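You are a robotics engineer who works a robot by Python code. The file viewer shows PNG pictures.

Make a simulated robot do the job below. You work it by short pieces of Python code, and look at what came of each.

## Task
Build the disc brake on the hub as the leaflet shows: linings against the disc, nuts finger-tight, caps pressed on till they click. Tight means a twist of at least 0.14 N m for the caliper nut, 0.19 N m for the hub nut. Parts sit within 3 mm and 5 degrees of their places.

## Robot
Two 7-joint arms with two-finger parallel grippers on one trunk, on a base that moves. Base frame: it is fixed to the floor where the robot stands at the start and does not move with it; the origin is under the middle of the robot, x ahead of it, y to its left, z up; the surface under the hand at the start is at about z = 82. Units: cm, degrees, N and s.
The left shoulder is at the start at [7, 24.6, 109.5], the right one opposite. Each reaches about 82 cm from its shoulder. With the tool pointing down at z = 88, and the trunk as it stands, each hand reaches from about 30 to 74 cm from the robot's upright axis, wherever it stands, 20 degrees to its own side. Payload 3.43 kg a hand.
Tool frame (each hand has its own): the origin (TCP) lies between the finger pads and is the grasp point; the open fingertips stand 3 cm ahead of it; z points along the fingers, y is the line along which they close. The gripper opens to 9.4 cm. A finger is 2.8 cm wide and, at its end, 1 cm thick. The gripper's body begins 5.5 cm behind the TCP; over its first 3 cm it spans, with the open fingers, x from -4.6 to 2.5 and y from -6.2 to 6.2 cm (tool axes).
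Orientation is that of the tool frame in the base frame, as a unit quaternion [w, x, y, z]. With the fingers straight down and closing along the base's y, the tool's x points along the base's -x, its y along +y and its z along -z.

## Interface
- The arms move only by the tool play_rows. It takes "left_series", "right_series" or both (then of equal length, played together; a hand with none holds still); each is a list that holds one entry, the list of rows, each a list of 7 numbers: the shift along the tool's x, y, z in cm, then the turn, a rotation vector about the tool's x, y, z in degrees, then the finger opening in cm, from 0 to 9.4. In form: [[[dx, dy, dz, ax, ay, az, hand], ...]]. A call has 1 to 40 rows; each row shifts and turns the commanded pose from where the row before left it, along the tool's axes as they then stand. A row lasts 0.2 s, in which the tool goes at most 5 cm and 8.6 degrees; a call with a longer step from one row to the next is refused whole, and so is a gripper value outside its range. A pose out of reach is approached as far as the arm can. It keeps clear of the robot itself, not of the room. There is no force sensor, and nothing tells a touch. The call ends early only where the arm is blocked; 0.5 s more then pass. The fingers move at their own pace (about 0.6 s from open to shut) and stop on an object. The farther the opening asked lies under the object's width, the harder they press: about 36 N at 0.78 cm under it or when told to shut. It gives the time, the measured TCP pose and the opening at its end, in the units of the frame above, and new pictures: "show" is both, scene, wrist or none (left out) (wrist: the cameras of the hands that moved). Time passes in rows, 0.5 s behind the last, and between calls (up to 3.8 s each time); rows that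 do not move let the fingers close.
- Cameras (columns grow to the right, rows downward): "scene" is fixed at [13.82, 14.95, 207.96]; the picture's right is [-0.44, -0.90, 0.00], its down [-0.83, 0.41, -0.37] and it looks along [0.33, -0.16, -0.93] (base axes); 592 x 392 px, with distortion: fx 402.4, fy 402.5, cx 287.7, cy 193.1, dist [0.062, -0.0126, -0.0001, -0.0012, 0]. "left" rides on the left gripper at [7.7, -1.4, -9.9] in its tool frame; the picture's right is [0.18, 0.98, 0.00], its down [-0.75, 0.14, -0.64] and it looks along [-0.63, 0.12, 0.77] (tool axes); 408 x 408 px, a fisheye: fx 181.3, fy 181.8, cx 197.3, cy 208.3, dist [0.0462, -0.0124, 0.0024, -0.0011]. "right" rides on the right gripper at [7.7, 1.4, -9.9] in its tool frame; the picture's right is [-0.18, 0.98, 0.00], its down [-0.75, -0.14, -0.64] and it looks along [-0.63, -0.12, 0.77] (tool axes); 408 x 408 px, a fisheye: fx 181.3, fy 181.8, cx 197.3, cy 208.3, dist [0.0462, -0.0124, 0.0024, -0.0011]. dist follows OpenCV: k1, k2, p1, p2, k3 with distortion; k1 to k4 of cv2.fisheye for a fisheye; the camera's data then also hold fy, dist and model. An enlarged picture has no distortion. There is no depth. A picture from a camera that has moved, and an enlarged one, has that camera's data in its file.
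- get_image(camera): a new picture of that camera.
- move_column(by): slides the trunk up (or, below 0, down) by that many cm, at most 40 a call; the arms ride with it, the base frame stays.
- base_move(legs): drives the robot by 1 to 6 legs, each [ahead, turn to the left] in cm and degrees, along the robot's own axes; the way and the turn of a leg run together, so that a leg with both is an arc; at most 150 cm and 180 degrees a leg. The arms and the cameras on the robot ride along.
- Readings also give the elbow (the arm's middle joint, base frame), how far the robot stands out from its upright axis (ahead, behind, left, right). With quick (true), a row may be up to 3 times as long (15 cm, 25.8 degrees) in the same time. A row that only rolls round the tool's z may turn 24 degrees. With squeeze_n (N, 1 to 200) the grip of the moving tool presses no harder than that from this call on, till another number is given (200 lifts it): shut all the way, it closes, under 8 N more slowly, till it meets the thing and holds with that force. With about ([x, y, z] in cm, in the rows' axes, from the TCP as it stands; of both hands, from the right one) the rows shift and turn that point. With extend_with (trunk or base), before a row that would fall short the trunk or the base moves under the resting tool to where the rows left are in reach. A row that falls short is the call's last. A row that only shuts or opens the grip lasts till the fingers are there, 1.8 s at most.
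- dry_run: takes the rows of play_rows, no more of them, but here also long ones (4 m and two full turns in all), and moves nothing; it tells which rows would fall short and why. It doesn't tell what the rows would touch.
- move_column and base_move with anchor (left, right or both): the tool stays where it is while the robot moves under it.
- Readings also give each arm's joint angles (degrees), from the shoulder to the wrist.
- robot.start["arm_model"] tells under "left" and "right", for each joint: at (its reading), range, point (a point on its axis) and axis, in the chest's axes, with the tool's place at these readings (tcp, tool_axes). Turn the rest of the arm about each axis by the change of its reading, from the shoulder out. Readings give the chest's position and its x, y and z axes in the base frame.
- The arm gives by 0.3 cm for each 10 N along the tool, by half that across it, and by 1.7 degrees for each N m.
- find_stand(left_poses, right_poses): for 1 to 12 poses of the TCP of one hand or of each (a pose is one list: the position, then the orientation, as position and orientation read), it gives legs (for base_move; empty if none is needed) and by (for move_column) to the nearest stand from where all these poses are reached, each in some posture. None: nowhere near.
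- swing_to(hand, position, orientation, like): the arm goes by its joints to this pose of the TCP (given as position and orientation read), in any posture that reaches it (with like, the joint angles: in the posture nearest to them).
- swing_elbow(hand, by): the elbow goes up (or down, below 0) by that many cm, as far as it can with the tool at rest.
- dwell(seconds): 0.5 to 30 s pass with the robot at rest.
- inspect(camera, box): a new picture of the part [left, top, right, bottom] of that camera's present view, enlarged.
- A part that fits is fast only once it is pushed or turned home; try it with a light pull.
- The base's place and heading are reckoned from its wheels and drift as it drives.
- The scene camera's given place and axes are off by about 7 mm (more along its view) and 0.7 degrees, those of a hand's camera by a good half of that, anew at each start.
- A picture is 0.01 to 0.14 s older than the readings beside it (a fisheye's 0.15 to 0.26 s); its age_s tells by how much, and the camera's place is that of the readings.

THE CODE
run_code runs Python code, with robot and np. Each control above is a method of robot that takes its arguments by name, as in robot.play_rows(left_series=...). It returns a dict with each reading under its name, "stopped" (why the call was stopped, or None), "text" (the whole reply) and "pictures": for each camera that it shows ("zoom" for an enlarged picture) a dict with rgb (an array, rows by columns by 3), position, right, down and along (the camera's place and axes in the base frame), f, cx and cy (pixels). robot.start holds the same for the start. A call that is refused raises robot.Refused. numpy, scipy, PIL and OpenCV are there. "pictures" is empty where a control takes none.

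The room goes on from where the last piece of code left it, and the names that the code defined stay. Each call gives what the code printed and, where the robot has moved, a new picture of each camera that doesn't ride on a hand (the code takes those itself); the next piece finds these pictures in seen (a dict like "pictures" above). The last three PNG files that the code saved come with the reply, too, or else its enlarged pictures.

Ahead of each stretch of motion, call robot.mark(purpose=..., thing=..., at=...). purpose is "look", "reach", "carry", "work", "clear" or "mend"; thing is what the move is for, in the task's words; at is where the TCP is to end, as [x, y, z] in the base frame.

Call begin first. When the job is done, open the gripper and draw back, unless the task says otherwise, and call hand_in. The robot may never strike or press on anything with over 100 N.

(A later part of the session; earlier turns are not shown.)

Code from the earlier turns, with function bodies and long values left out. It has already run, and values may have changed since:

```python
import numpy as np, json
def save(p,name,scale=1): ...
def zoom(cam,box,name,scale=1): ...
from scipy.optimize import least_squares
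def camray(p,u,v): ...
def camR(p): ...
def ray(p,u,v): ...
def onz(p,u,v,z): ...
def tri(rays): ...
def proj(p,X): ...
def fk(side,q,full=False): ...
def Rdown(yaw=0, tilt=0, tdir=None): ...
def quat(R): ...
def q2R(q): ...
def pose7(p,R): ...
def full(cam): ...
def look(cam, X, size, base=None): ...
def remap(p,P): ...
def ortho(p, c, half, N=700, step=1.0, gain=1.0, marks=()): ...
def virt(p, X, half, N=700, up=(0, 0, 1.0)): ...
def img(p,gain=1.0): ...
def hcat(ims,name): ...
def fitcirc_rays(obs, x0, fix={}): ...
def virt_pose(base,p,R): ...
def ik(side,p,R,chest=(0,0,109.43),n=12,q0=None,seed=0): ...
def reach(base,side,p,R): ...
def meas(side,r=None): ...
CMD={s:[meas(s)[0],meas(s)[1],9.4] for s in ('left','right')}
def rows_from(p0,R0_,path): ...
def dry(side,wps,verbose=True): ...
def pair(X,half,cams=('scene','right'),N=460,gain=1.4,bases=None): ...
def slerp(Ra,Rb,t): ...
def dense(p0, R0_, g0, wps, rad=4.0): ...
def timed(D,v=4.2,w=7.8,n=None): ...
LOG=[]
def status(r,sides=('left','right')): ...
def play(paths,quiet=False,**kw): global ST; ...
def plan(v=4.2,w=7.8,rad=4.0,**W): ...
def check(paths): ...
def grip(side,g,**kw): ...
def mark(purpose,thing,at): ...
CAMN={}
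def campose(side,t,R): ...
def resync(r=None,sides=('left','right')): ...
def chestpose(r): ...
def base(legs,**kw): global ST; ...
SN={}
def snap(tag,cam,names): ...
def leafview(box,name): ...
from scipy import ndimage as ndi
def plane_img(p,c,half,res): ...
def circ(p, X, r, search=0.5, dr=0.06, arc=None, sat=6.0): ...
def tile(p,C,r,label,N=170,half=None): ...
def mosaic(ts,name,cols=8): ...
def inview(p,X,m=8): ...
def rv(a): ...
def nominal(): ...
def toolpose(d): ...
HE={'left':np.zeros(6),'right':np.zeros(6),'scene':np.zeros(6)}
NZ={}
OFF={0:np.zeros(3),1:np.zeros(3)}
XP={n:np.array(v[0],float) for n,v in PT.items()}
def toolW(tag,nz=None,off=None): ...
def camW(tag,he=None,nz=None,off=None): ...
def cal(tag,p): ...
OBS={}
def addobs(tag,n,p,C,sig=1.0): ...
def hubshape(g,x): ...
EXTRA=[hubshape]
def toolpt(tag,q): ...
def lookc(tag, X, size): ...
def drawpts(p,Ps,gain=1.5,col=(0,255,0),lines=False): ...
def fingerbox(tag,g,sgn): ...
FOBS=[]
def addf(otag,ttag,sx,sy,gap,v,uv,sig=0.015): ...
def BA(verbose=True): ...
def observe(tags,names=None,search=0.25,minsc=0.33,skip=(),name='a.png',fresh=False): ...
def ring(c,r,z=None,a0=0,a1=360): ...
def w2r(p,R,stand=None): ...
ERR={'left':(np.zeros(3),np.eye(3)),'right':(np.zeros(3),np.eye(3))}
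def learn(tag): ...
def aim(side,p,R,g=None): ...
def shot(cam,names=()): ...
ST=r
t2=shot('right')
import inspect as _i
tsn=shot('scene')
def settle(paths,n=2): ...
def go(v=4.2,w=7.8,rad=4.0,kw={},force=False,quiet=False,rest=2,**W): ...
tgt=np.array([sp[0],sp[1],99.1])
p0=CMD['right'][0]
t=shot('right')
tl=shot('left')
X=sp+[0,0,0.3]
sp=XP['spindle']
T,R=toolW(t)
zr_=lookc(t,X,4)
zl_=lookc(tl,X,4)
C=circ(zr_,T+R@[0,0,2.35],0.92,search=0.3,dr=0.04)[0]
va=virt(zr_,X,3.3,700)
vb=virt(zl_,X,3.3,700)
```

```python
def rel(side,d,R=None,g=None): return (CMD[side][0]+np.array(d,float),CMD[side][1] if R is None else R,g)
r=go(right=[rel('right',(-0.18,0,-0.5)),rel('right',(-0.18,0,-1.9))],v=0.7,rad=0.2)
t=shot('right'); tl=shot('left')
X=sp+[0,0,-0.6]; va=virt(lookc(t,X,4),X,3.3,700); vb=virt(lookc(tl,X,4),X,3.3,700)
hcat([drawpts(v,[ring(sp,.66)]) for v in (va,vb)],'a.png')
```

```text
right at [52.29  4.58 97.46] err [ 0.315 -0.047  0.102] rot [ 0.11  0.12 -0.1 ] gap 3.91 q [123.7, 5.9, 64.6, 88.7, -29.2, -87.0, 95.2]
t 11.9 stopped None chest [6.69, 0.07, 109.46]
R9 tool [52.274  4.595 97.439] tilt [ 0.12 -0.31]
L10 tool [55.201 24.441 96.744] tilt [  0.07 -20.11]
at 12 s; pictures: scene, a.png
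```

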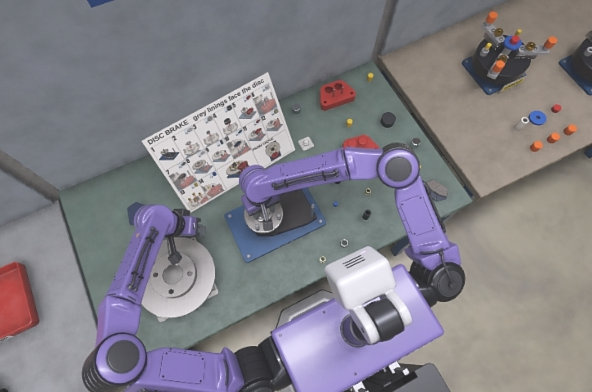

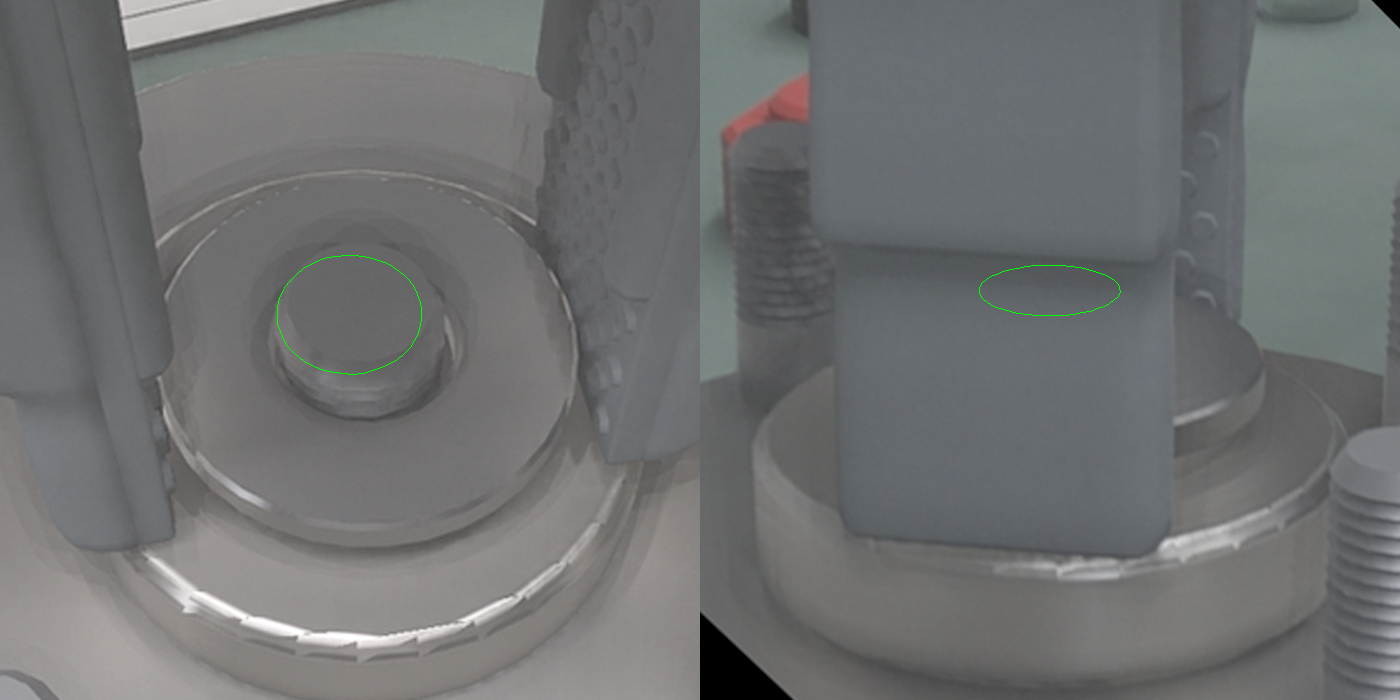

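```python
mark('clear','washer',[52.3,4.7,108])
r=grip('right',4.7)
pb=meas('right')[0]; cb=np.array(ST['chest position'])
r=robot.move_column(by=11,anchor='left'); ST=r; LOG.append(r); print(r['text'])
CMD['right'][0]=CMD['right'][0]+[0,0,11]
status(r)
def hexfit(p,C,af,search=0.2):
    # centre and flat-normal angle (mod 60) of a level hexagon
    im,ok,s=plane_img(p,np.array(C),af*0.8+search,0.015); n=len(s); c0=(n-1)/2; sg=max(0.7*np.linalg.norm(np.array(C)-p['position'])/p['f']/0.015,1)
    g=im.mean(2); gx=ndi.gaussian_filter(g,sg,order=(1,0)); gy=ndi.gaussian_filter(g,sg,order=(0,1)); tt=np.linspace(-.22,.22,12)*af
    def sc(v):
        tot=0
        for k in range(6):
            a=np.radians(v[2]+60*k); c,s_=np.cos(a),np.sin(a); I=c0+(v[0]+v[3]/2*c-tt*s_)/.015; J=c0+(v[1]+v[3]/2*s_+tt*c)/.015
            e=np.abs(ndi.map_coordinates(gx,[I,J],order=1)*c+ndi.map_coordinates(gy,[I,J],order=1)*s_)*sg; tot+=(e/(e+8)).mean()
        return -tot/6
    from scipy.optimize import minimize
    best=min(((sc([0,0,a,w]),a,w) for a in np.arange(0,60,2.) for w in (af*.92,af*.96,af)))
    r=minimize(sc,[0,0,best[1],best[2]],method='Nelder-Mead',options=dict(initial_simplex=np.array([0,0,best[1],best[2]])+np.r_[np.zeros((1,4)),np.diag([.04,.04,2,.04])]))
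    return np.array(C)+[r.x[0],r.x[1],0],r.x[2]%60,r.x[3],-r.fun
for tg in ('R1','S1'): print(hexfit(cal(tg,'hubnut'),XP['hubnut'],2.4))
```

```text
right at [52.12  4.71 97.45] err [0.145 0.083 0.092] rot [ 0.11  0.12 -0.1 ] gap 4.72 q [123.7, 5.9, 64.6, 88.9, -29.2, -86.9, 95.2]
t 12.5 stopped None chest [6.67, 0.02, 109.46]
clock: 14.8
left_position: [55.35, 24.33, 96.82]
left_orientation: [0.045, 0.256, 0.951, -0.169]
left_finger_gap: 1.03
left_joint angles: [134.4, 44.8, 22.2, 105.9, -26.8, -52.0, 1.8]
left_elbow: [30.64, 44.34, 133.08]
right_position: [52.13, 4.61, 108.31]
right_orientation: [0.001, 0.001, 1.0, -0.002]
right_finger_gap: 4.72
right_joint angles: [123.0, 6.3, 65.5, 88.8, -29.8, -87.7, 96.0]
right_elbow: [38.59, -24.92, 135.16]
trunk travel left (down, up): [-78.5, 5.5]
robot x, y, heading: [6.74, -0.17, -0.0]
stands out: [54.4, 27.2, 52.2, 31.8]
chest position: [6.64, 0.02, 120.38]
chest axes: [[1.0, -0.0001, -0.0002], [0.0001, 1.0, -0.0001], [0.0002, 0.0001, 1.0]]
left at [55.35 24.33 96.82] err [ 0.35 -0.17 -0.18] rot [-0.14  0.01 -0.13] gap 1.03 q [134.4, 44.8, 22.2, 105.9, -26.8, -52.0, 1.8]
right at [ 52.13   4.61 108.31] err [ 0.155 -0.017 -0.048] rot [ 0.11  0.12 -0.1 ] gap 4.72 q [123.0, 6.3, 65.5, 88.8, -29.8, -87.7, 96.0]
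t 14.8 stopped None chest [6.64, 0.02, 120.38]
(array([ 35.174, -15.102,  83.272]), np.float64(59.6559851588914), np.float64(2.174079858957005), np.float64(0.8292872695755996))
(array([ 35.191, -15.11 ,  83.272]), np.float64(58.99360385408588), np.float64(2.2029265654843293), np.float64(0.7126250198245413))
at 15 s; pictures: scene
```

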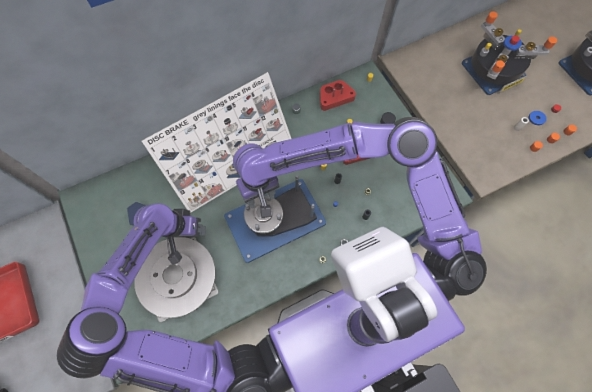

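```python
t=shot('right',['hub']); tl=shot('left',['hub'])
observe([t],['spindle','wNL','wNR','wFL','wFR','cN','cF','hubnut','blue'],fresh=True,search=0.4,name='b.png')
X=sp+[0,0,-1]; va=virt(lookc(t,X,4),X,3.3,600); vb=virt(lookc(tl,X,4),X,3.3,600)
hcat([drawpts(v,[ring(sp,2,94.68)]) for v in (va,vb)],'a.png')
hn=XP['hubnut']; ERR['right']=(np.array([.15,.03,-.08]),rv([.15,.12,-.05]))
mark('reach','hub nut',[hn[0],hn[1],85.35])
W=[aim('right',(39,-12,102),Rdown(100),4.2),aim('right',(hn[0],hn[1],89),Rdown(149.5))]
print(check(plan(right=W,rad=7))['text'])
```

```text
R11 tool [ 52.182   4.627 108.384] tilt [ 0.16 -0.29]
L12 tool [55.332 24.36  96.85 ] tilt [  0.   -20.11]
every row is in reach
at 15 s; pictures: scene, b.png, a.png
```

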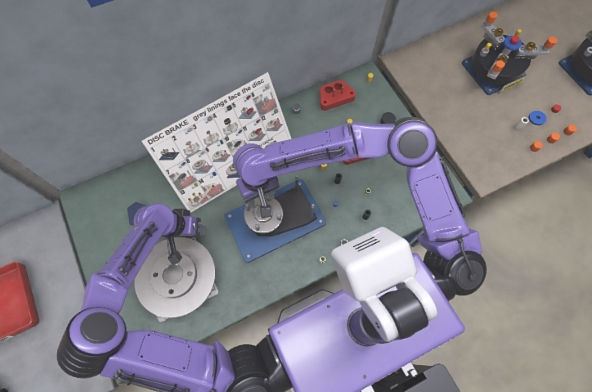

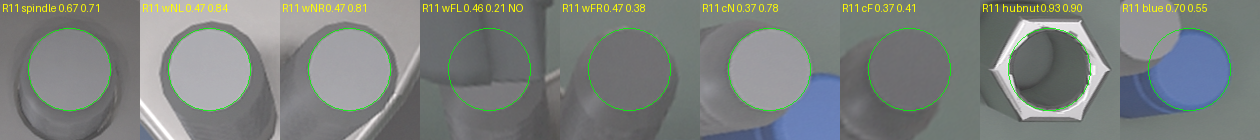

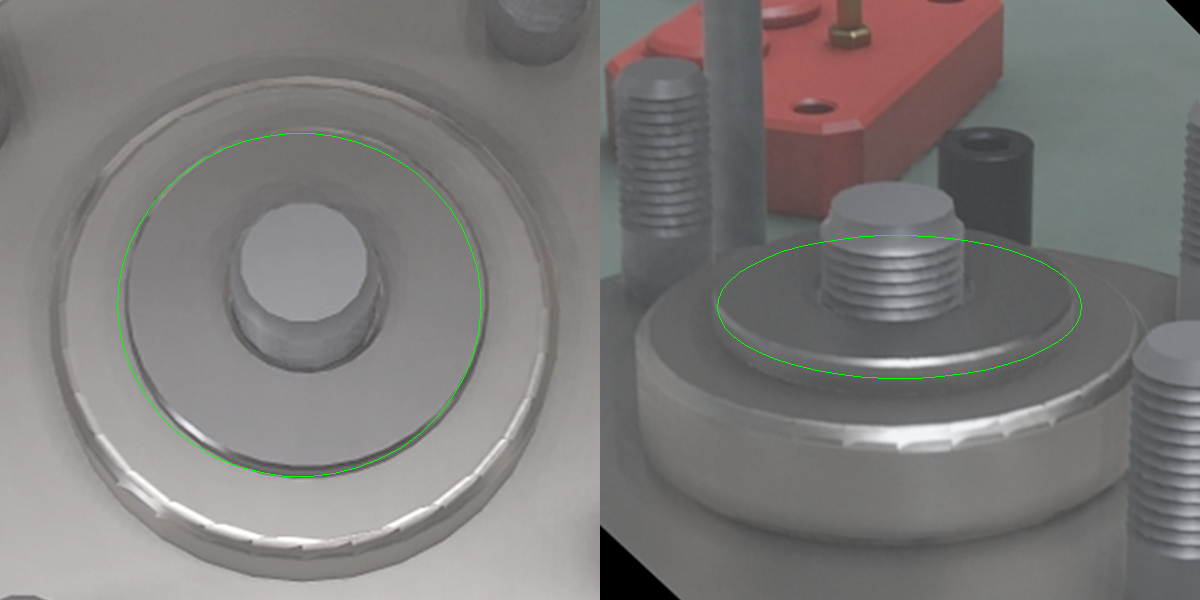

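```python
r=go(right=W,rad=7)
t=shot('right'); learn(t)
observe([t],['hubnut','blue','sp2'],fresh=True,search=0.5,name='b.png')
save(SN[t]['full'],'r.png',2)
src=_i.getsource(BA) if False else None
```

```text
right at [ 35.19 -15.16  89.17] err [ 0.173 -0.034  0.09 ] rot [ 0.15  0.12 -0.04] gap 4.23 q [86.4, 55.7, 65.3, 141.3, -87.3, -89.1, -34.1]
t 19.5 stopped None chest [6.64, 0.01, 120.41]
R13 tool [ 35.248 -15.114  89.135] tilt [ 0.01 -0.05]
track err right [0.231 0.013 0.055] [ 0.104  0.106 -0.081]
at 20 s; pictures: scene, b.png, r.png
```

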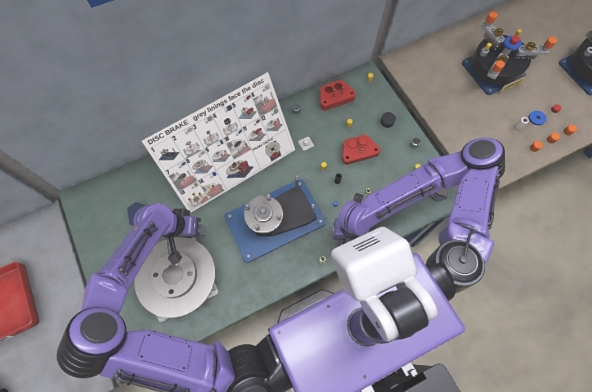

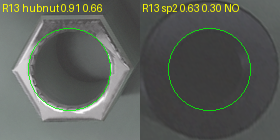

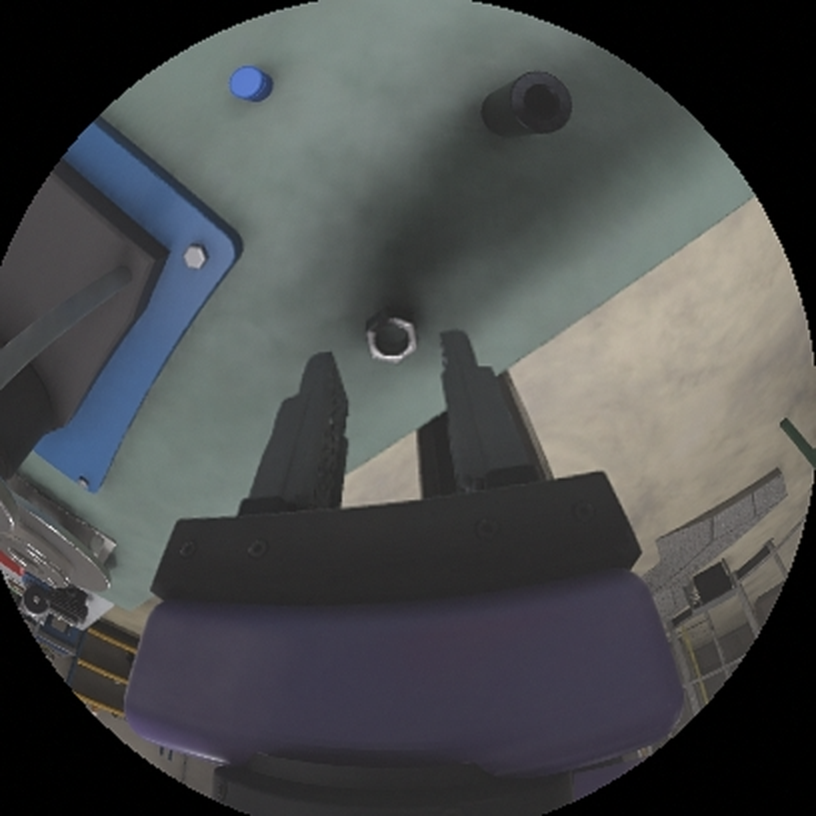

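```python
NSIG=np.array([.06,.06,.06,.09,.09,.09])
def BA(verbose=True):
    tags=sorted({t for t,n in OBS if SN[t]['cam']!='scene'}|{f[1] for f in FOBS}); names=sorted({n for t,n in OBS})+['fing']; stands=[s for s in OFF if s!=1]
    cams=['left','right','scene']; x0=np.concatenate([HE[c] for c in cams]+[NZ.get(t,np.zeros(6)) for t in tags]+[OFF[s] for s in stands]+[XP[n] for n in names])
    it={t:18+6*i for i,t in enumerate(tags)}; b=18+6*len(tags); ist={s:b+3*i for i,s in enumerate(stands)}; b+=3*len(stands); ip={n:b+3*i for i,n in enumerate(names)}
    keys=list(OBS); alltags=sorted({t for t,n in OBS}|{f[0] for f in FOBS}|set(tags)); Dd=np.array([OBS[k][0] for k in keys]); sg=np.array([OBS[k][1] for k in keys])
    ti=np.array([alltags.index(k[0]) for k in keys]); pi=np.array([ip[k[1]] for k in keys]); isS=np.array([SN[k[0]]['cam']=='scene' for k in keys])
    E1=np.cross(Dd,[0,1,0.]); E1/=np.linalg.norm(E1,axis=1)[:,None]; E2=np.cross(Dd,E1); X0=np.concatenate([XP[n] for n in names]); cache={}
    def poses(x,t):
        c=SN[t]['cam']; he=x[6*cams.index(c):][:6]
        if c=='scene': return camW(t,he)+(None,None)
        s=SN[t]['stand']; nz=x[it[t]:][:6]; off=x[ist[s]:][:3] if s in ist else np.zeros(3); key=(t,he.tobytes(),nz.tobytes(),off.tobytes())
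        if key not in cache:
            T,R=toolW(t,nz,off); cache[key]=(T+R@(CAMN[c][0]+he[:3]),R@rv(he[3:])@CAMN[c][1],T,R)
        return cache[key]
    def parts(x):
        PP={t:poses(x,t) for t in alltags}; O=np.array([PP[t][0] for t in alltags]); RR=np.array([PP[t][1] for t in alltags])
        V=np.einsum('ni,nij->nj',x[pi[:,None]+np.arange(3)]-O[ti],RR[ti]); dist=np.linalg.norm(V,axis=1)
        fg=x[ip['fing']:][:3]; fe=[]
        for ot,tt,sx,sy,gap,d,sig in FOBS:
            W=PP[tt][2]+PP[tt][3]@np.array([sx*fg[0],sy*(gap/2+fg[1]),fg[2]]); u=PP[ot][1].T@(W-PP[ot][0]); fe.append((u-d*(u@d))/sig)
        return np.c_[(V*E1).sum(1),(V*E2).sum(1)],dist,np.array(fe)
    def f(x):
        e,dist,fe=parts(x); s=sg*np.hypot(0.008,dist*np.where(isS,0.00012,0.0004)); e=np.r_[(e/s[:,None]).ravel(),fe.ravel()]; e=np.sign(e)*np.sqrt(2*4*(np.sqrt(1+e*e/4)-1))
        pr=[x[0:3]/.35,x[3:6]/.35,x[6:9]/.35,x[9:12]/.35,x[12:15]/.8,x[15:18]/.6]+[x[it[t]:][:6]/NSIG/SN[t].get('loose',1) for t in tags]+[x[ist[s]:][:3]/[.8,.8,.8] for s in stands]+[(x[b:]-X0)/5,(x[ip['fing']:][:3]-[1.3,.03,3])/[.15,.06,.05]]
        g=lambda n:x[ip[n]:][:3]
        return np.concatenate([e]+pr+[np.atleast_1d(fn(g,x)) for fn in EXTRA])
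    s=least_squares(f,x0,x_scale='jac',max_nfev=20,ftol=1e-4); x=s.x; sd=np.sqrt(np.diag(np.linalg.inv(s.jac.T@s.jac)))
    for i,c in enumerate(cams):
        HE[c]=x[6*i:][:6].copy()
        if verbose: print(c,HE[c],'+-',sd[6*i:][:6].round(2))
    for t in tags: NZ[t]=x[it[t]:][:6].copy()
    for st in stands: OFF[st]=x[ist[st]:][:3].copy()
    for n in names: XP[n]=x[ip[n]:][:3].copy()
    e,dist,fe=parts(x); en=np.linalg.norm(e,axis=1)
    if verbose:
        print('OFF',OFF,'cost',round(s.cost,1),'n',len(keys),'med',np.median(en).round(3),'fing',XP['fing'],np.linalg.norm(fe,axis=1).round(1))
        print('big',[(k,round(float(v),2)) for k,v in zip(keys,en) if v>0.06])
        if verbose>1:
            for n in names: print(n,XP[n],sd[ip[n]:][:3].round(2))
            for t in tags: print(t,NZ[t])
for tg in ('R1','S1','R11',t):
    p=cal(tg,'z_hubnut' if 'z_hubnut' in SN[tg] else 'hubnut'); h=hexfit(p,XP['hubnut'],2.3); print(tg,h); addobs(tg,'hubnut',p,h[0],2)
SN['R11']['loose']=2
observe([t],['sp2'],minsc=0.25,name='b.png')
BA(2)
p=cal(t,'z_hubnut'); hn=XP['hubnut']
def hexline(c,ang,af,z=None):
    A=np.radians(ang+30+60*np.arange(7)); r=af/np.sqrt(3); return np.c_[c[0]+r*np.cos(A),c[1]+r*np.sin(A),np.full(7,c[2] if z is None else z)]
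drawpts(virt(p,hn-[0,0,.5],2.2,700),[hexline(hn,-.5,2.4,hn[2]-.1),hexline(hn,-.5,2.4,hn[2]-1.2)],2).save('a.png')
```

```text
R1 (array([ 35.174, -15.103,  83.272]), np.float64(59.61743798191337), np.float64(2.172977424427158), np.float64(0.8305001275572447))
S1 (array([ 35.19 , -15.11 ,  83.272]), np.float64(59.142452709806335), np.float64(2.201146326597876), np.float64(0.7131051028770727))
R11 (array([ 35.178, -15.096,  83.272]), np.float64(58.41934863071056), np.float64(1.9785409416462734), np.float64(0.7293650995702682))
R13 (array([ 35.174, -15.051,  83.272]), np.float64(59.69973738508954), np.float64(2.2916362318394152), np.float64(0.596105014944014))
left [ 0.013 -0.249 -0.38  -0.138  0.68  -0.074] +- [0.05 0.03 0.08 0.1  0.1  0.09]
right [ 0.185  0.125  0.075 -0.221  0.427  0.143] +- [0.04 0.03 0.06 0.1  0.1  0.09]
scene [-0.499  0.148  0.051  0.152 -0.453 -0.112] +- [0.2  0.21 0.15 0.09 0.09 0.08]
OFF {0: array([0.064, 0.023, 0.036]), 1: array([0., 0., 0.]), 9: array([ 0.37 , -0.015,  0.047])} cost 37.7 n 78 med 0.007 fing [1.358 0.096 2.977] [1.1 0.7 1.1 0.7 1.1 1.  0.5]
big []
blue [ 47.98  -19.012  83.379] [0.04 0.05 0.11]
cF [57.464 -9.271 96.074] [0.04 0.04 0.07]
cN [47.057 -9.27  96.075] [0.04 0.04 0.07]
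h1 [50.951 40.782 87.911] [1.47 1.   4.67]
h2 [53.305 34.087 88.141] [0.16 0.1  0.45]
h3 [46.636 31.653 88.216] [0.06 0.04 0.11]
h4 [44.283 38.352 87.928] [1.23 0.92 4.76]
hubnut [ 35.161 -15.069  83.124] [0.04 0.04 0.09]
peg [ 72.829 -20.848  83.648] [0.05 0.06 0.1 ]
sp1 [ 55.262 -23.819  86.119] [0.04 0.05 0.09]
sp2 [ 39.957 -25.866  86.111] [0.04 0.05 0.09]
spindle [52.257  4.741 95.683] [0.04 0.03 0.07]
wFL [55.793  8.278 95.884] [0.04 0.04 0.07]
wFR [55.797  1.205 95.889] [0.03 0.04 0.07]
wNL [48.719  8.276 95.881] [0.04 0.03 0.07]
wNR [48.721  1.21  95.885] [0.03 0.03 0.07]
yel3 [ 61.844 -21.902  84.63 ] [0.05 0.05 0.09]
fing [1.358 0.096 2.977] [0.02 0.01 0.05]
L0 [-0.018 -0.024 -0.005 -0.027  0.016  0.003]
L1 [-0.018 -0.024 -0.058 -0.043  0.062 -0.049]
L2 [-0. -0. -0.  0. -0.  0.]
L5 [ 0.01   0.058  0.002  0.032 -0.035  0.05 ]
L8 [ 0.022  0.065 -0.01   0.034 -0.01   0.018]
R0 [ 0.018  0.024  0.03   0.057 -0.055 -0.005]
R1 [ 0.02   0.024 -0.117 -0.022  0.044  0.044]
R11 [-0.001  0.039 -0.181 -0.044 -0.06   0.083]
R13 [ 0.019 -0.069  0.052 -0.03  -0.031 -0.076]
R2 [-0.  0.  0. -0.  0. -0.]
R4 [-0.049 -0.002 -0.048  0.    -0.007 -0.006]
R7 [-0.001 -0.062  0.198 -0.019  0.028 -0.005]
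at 20 s; pictures: b.png, a.png
```

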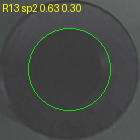

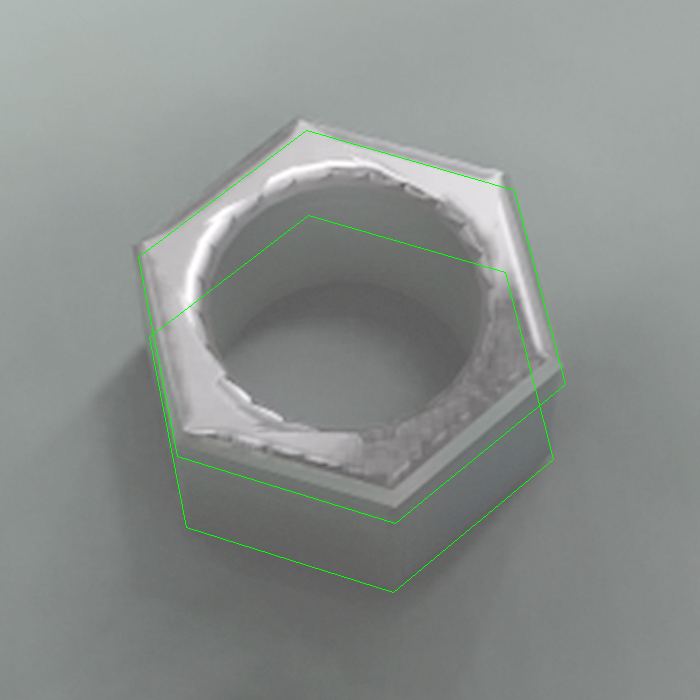

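```python
learn(t); g=np.array([hn[0],hn[1],85.33])
r=go(right=[aim('right',g,Rdown(149.3))],v=2.0,rest=0)
r=grip('right',0)
sp=XP['spindle']; tgt=np.array([sp[0],sp[1],99.6])
mark('carry','hub nut',[sp[0],sp[1],98.0])
ERR['right']=(np.array([.2,.05,0.0]),rv([.06,.11,-.07]))
W=[rel('right',(0,0,4)),aim('right',(39.5,-10,102),Rdown(190)),aim('right',tgt+[0,0,2.5],Rdown(235)),aim('right',tgt,Rdown(235))]
r=go(right=W,rad=[2,7,1.2],rest=3)
t=shot('right'); learn(t); tl=shot('left')
X=sp+[0,0,0.6]; za=lookc(t,X,3.4); zb=lookc(tl,X,3.4); va=virt(za,X,2.8,700); vb=virt(zb,X,2.8,700)
hcat([drawpts(v,[ring(sp,.66)]) for v in (va,vb)],'a.png'); save(SN[t]['full'],'r.png',2)
```

```text
track err right [ 0.25  -0.056  0.107] [ 0.074  0.075 -0.157]
right at [ 35.11 -15.02  85.24] err [ 0.199 -0.008  0.017] rot [0.07 0.07 0.05] gap 4.23 q [79.6, 53.4, 63.7, 136.9, -95.9, -85.6, -34.7]
t 20.8 stopped None chest [6.65, 0.03, 120.69]
right at [ 35.11 -15.04  85.27] err [ 0.199 -0.028  0.047] rot [ 0.07  0.07 -0.06] gap 2.35 q [79.7, 53.5, 63.6, 136.9, -95.9, -85.6, -34.7]
t 21.4 stopped None chest [6.65, 0.02, 120.68]
right at [52.27  4.69 99.72] err [ 0.213 -0.001  0.12 ] rot [ 0.26  0.22 -0.15] gap 2.35 q [87.5, 11.5, 90.0, 89.8, -57.5, -108.5, -121.8]
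t 25.1 stopped None chest [6.62, 0.13, 120.33]
R14 tool [52.226  4.735 99.693] tilt [-0.18  0.2 ]
track err right [0.169 0.043 0.093] [ 0.264  0.286 -0.185]
L15 tool [55.331 24.38  96.892] tilt [  0.02 -20.12]
at 25 s; pictures: scene, a.png, r.png
```

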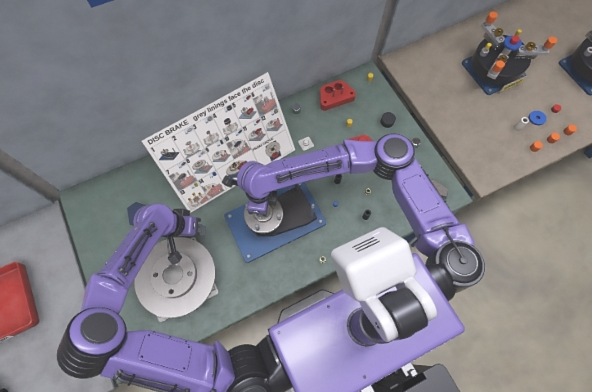

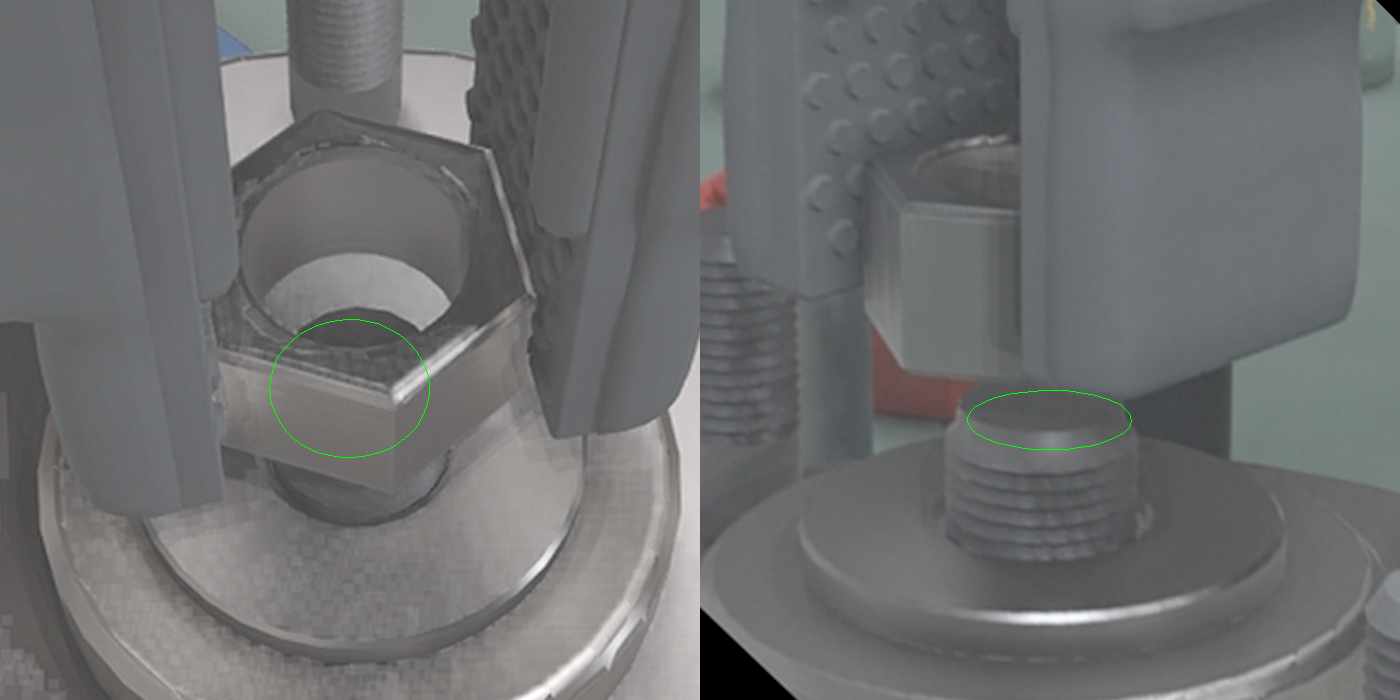

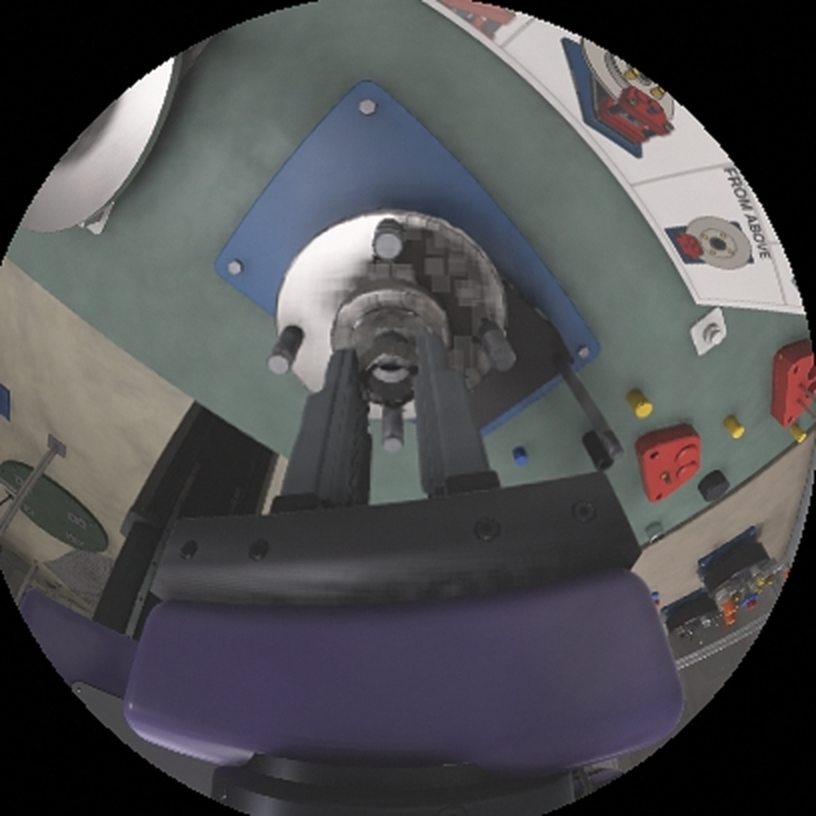

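```python
observe([t],['wNL','wNR','wFL','wFR','cF','yel3','blue'],fresh=True,search=0.35,name='b.png')
observe([tl],['wNL','wFL','cN','cF','h2','h3'],fresh=True,search=0.3,name='c.png')
old={k:camW(k) for k in (t,tl)}
BA(1); sp=XP['spindle']
def recal(v,tag,oldpose):
    o,R=camW(tag); Q=R@oldpose[1].T; q=dict(v); q.update(position=o,right=Q@v['right'],down=Q@v['down'],along=Q@v['along']); return q
va2,vb2=recal(va,t,old[t]),recal(vb,tl,old[tl])
def fitpose(T,R,obs,sp_=(1,1,1,3,3,3)):
    # obs: (picture, model point in the frame T,R, (u,v)); returns the corrected frame
    def f(x):
        Q=R@rv(x[3:]); e=[]
        for p,m,uv in obs:
            o,d=ray(p,*uv); u=T+x[:3]+Q@np.array(m,float)-o; e.append((u-d*(u@d))/0.015)
        return np.r_[np.concatenate(e),x/np.array(sp_)]
    s=least_squares(f,np.zeros(6)); x=s.x
    print('fit res',(np.linalg.norm(s.fun[:-6].reshape(-1,3),axis=1)*0.015).round(3),'drot',x[3:].round(2)); return T+x[:3],R@rv(x[3:])
T,R=toolW(t); rc=2.4/np.sqrt(3); hv=lambda a,z:(rc*np.cos(np.radians(a)),rc*np.sin(np.radians(a)),z)
Tn,Rn=fitpose(T+R@[0,0,2.15],R,[(va2,hv(0,0),(395,400)),(va2,hv(0,1.15),(395,491)),(va2,hv(180,0),(322,112)),(va2,hv(-120,0),(492,150)),(va2,hv(-60,0),(535,299)),(vb2,hv(0,0),(203,217)),(vb2,hv(0,1.15),(203,371)),(vb2,hv(-60,0),(163,172)),(vb2,hv(-60,1.15),(163,315))])
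print('nut',Tn,'in tool',R.T@(Tn-T),'axis',Rn[:,2],'spindle',sp,'tool',T,R[:,2])
hcat([drawpts(v,[ring(sp,.66),ring(sp,.8,94.7),[Tn+Rn@hv(a,0) for a in range(0,361,60)],[Tn+Rn@hv(a,1.15) for a in range(0,361,60)]]) for v in (va2,vb2)],'a.png')
```

```text
left [ 0.048 -0.291 -0.454 -0.262  0.704 -0.098] +- [0.04 0.03 0.07 0.09 0.09 0.08]
right [ 0.195  0.086  0.075 -0.371  0.406  0.1  ] +- [0.03 0.02 0.06 0.07 0.08 0.08]
scene [-0.514 -0.118  0.137  0.284 -0.453 -0.108] +- [0.18 0.18 0.15 0.08 0.08 0.07]
OFF {0: array([ 0.086, -0.014,  0.013]), 1: array([0., 0., 0.]), 9: array([ 0.385, -0.055,  0.018])} cost 46.0 n 88 med 0.006 fing [1.361 0.098 2.982] [0.9 1.  1.1 0.6 0.9 1.1 0.5]
big []
fit res [0.674 0.141 0.434 0.182 0.536 0.594 0.216 0.6   1.029] drot [33.01 -7.13 23.83]
nut [52.612  5.004 97.912] in tool [0.427 0.102 1.714] axis [-0.453  0.32  -0.832] spindle [52.242  4.74  95.751] tool [52.287  4.709 99.626] [-0.002  0.002 -1.   ]
at 25 s; pictures: b.png, c.png, a.png
```

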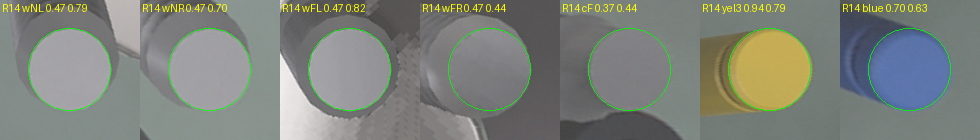

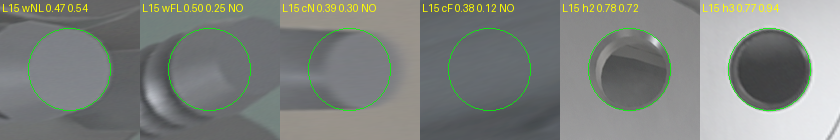

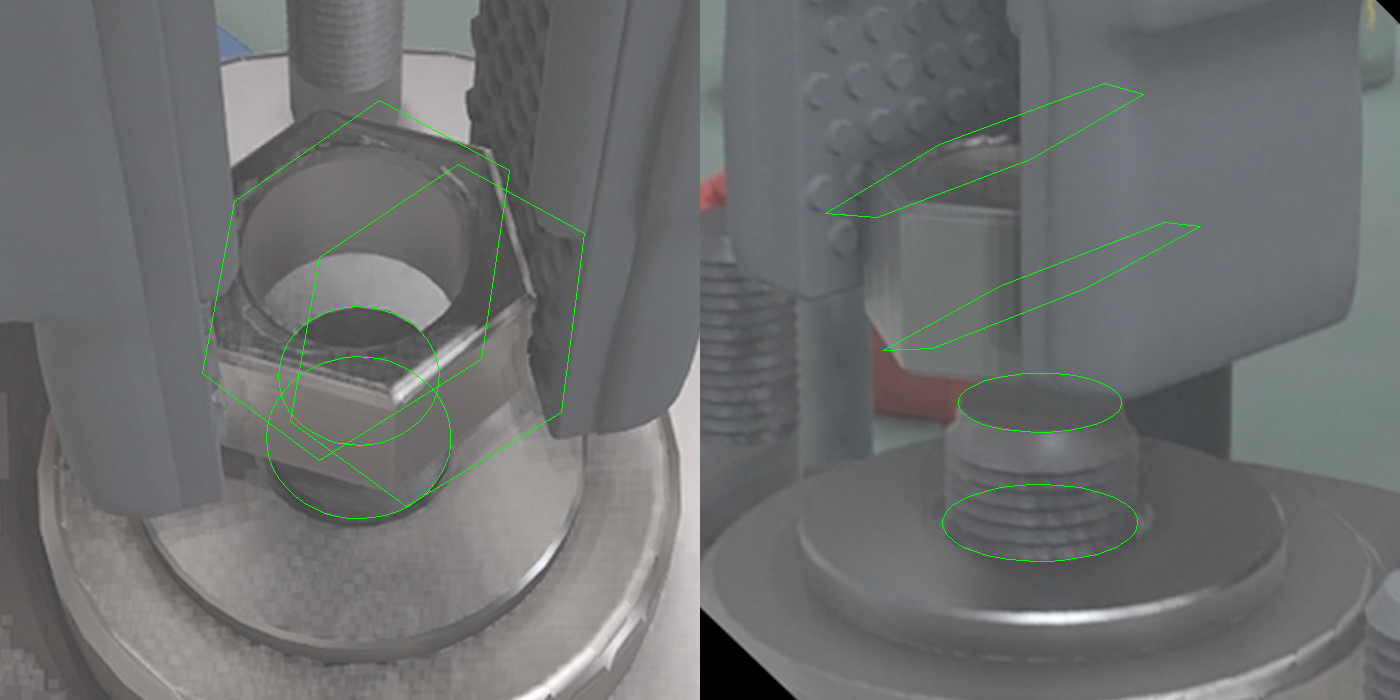

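```python
Tn,Rn=fitpose(T+R@[0,0,2.15],R,[(va2,hv(0,0),(395,400)),(va2,hv(0,1.15),(395,491)),(va2,hv(180,0),(322,112)),(va2,hv(-120,0),(492,150)),(va2,hv(-60,0),(535,299)),(vb2,hv(0,0),(203,217)),(vb2,hv(0,1.15),(203,371)),(vb2,hv(60,0),(163,172)),(vb2,hv(60,1.15),(163,315))])
print('nut',Tn,'in tool',R.T@(Tn-T),'axis',Rn[:,2],'spindle',sp,'tool',T,R[:,2])
hcat([drawpts(v,[ring(sp,.66),ring(sp,.8,94.7),[Tn+Rn@hv(a,0) for a in range(0,361,60)],[Tn+Rn@hv(a,1.15) for a in range(0,361,60)]]) for v in (va2,vb2)],'a.png')
```

```text
fit res [0.067 0.018 0.03  0.035 0.004 0.016 0.068 0.034 0.043] drot [ 1.32  2.46 -0.03]
nut [52.289  4.74  97.564] in tool [ 0.025 -0.01   2.062] axis [ 0.003  0.051 -0.999] spindle [52.242  4.74  95.751] tool [52.287  4.709 99.626] [-0.002  0.002 -1.   ]
at 25 s; pictures: a.png
```

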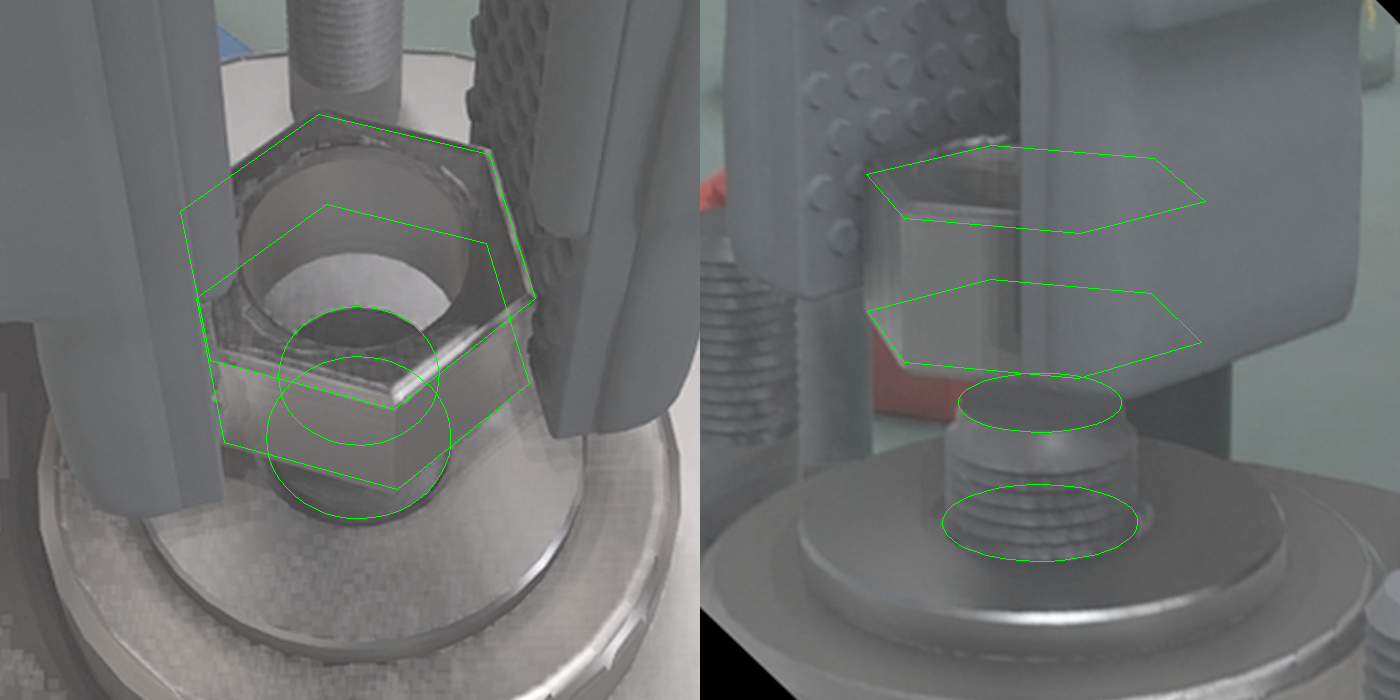

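```python
def side(tl,X,half=2.8,N=700): return virt(lookc(tl,X,half*1.2),X,half,N)
r=go(right=[rel('right',(-0.05,-0.02,-0.4)),rel('right',(-0.05,-0.02,-1.35))],v=0.45,rad=0.1)
t=shot('right'); X=sp+[0,0,-0.2]; va=side(t,X); vb=side(tl,X)
hcat([drawpts(v,[ring(sp,.66)]) for v in (va,vb)],'a.png')
```

```text
right at [52.21  4.63 98.65] err [ 0.203 -0.041  0.4  ] rot [ 0.01  0.21 -0.3 ] gap 2.35 q [86.7, 11.5, 89.2, 89.7, -58.9, -107.4, -122.3]
t 26.6 stopped None chest [6.6, -0.01, 120.46]
R16 tool [52.217  4.701 98.656] tilt [-0.08  0.05]
at 27 s; pictures: scene, a.png
```

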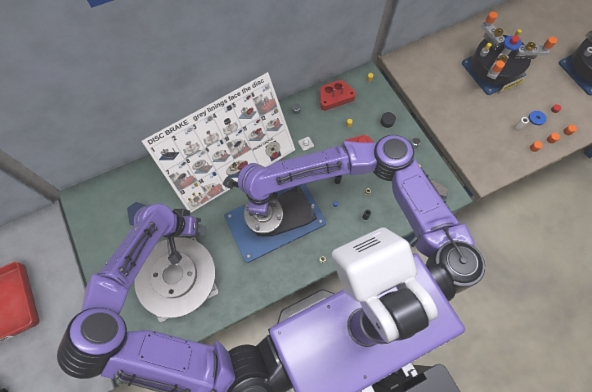

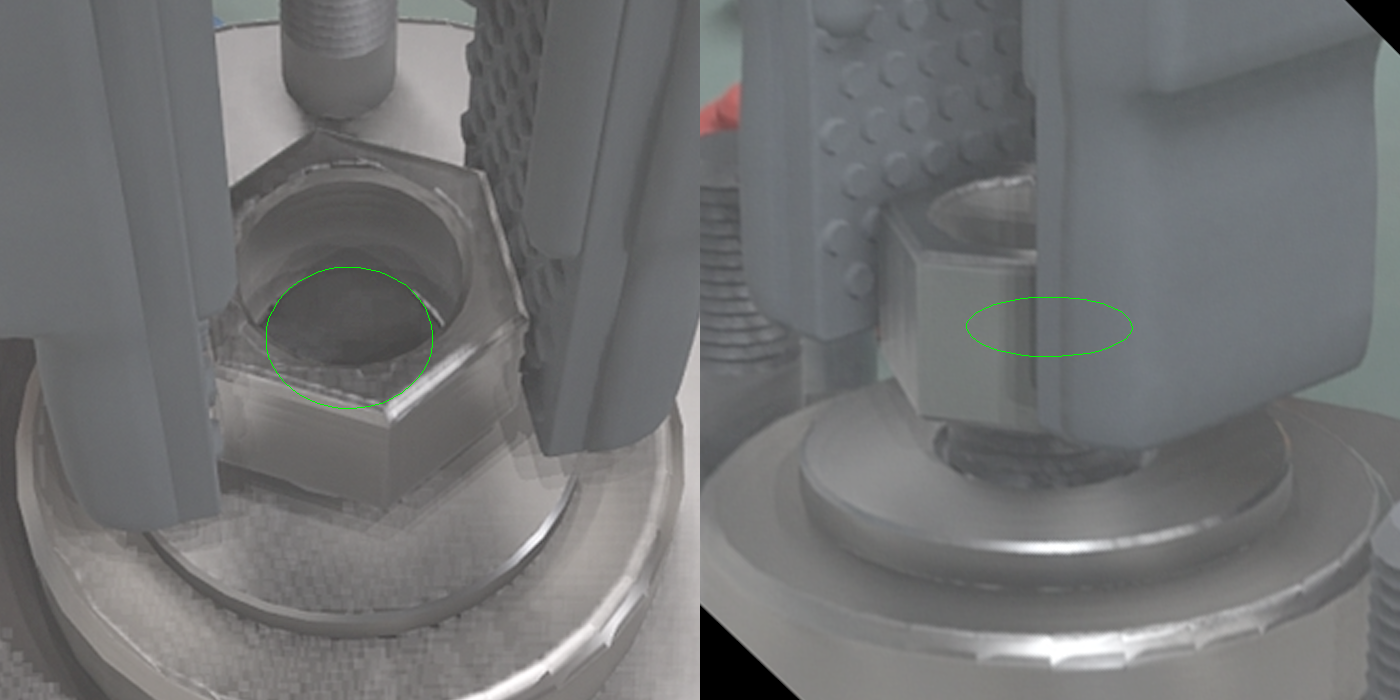

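```python
def twist(side_,deg,step=20,dz=0.0,rest=2,**kw):
    n=int(np.ceil(abs(deg)/step)); p,R,g=CMD[side_]
    pa=[(p+np.array([0,0,dz])*(i+1)/n,R@rv([0,0,deg*(i+1)/n]),g) for i in range(n)]
    return play(settle({side_:pa},rest),**kw)
mark('work','hub nut',[sp[0],sp[1],98.0])
r=twist('right',145,step=21)
t=shot('right'); X=sp+[0,0,-0.2]; va=side(t,X); vb=side(tl,X)
hcat([drawpts(v,[ring(sp,.66)]) for v in (va,vb)],'a.png')
```

```text
right at [52.3   4.73 98.63] err [0.293 0.059 0.38 ] rot [0.3  0.03 0.25] gap 2.35 q [105.8, 7.6, 68.4, 89.7, -49.0, -84.5, 10.5]
t 28.6 stopped None chest [6.74, 0.15, 120.52]
R17 tool [52.317  4.789 98.617] tilt [0.14 0.19]
at 29 s; pictures: scene, a.png
```

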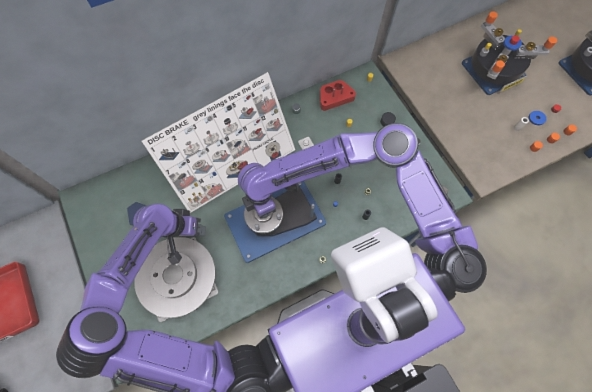

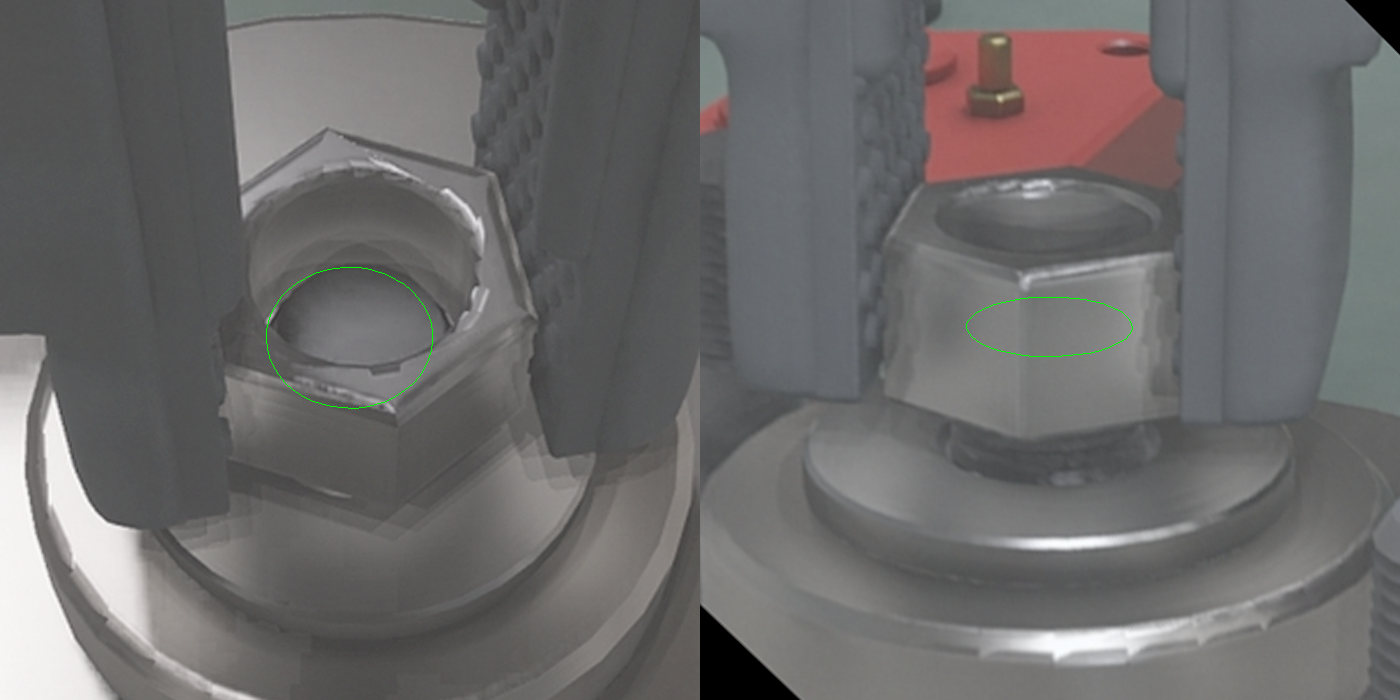

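```python
vprev=vb
r=twist('right',120,step=20)
t=shot('right'); va=side(t,X); vb=side(tl,X)
hcat([drawpts(v,[ring(sp,.66),ring(sp,.93,96.6)]) for v in (vprev,vb)],'a.png'); drawpts(va,[ring(sp,.66)]).save('b.png')
```

```text
right at [52.36  4.63 98.54] err [ 0.353 -0.041  0.29 ] rot [-0.08  0.03  0.13] gap 2.35 q [124.8, -4.5, 47.6, 89.5, -27.9, -63.9, 112.2]
t 30.4 stopped None chest [6.76, 0.12, 120.47]
R18 tool [52.336  4.716 98.56 ] tilt [ 0.01 -0.1 ]
at 30 s; pictures: scene, a.png, b.png
```

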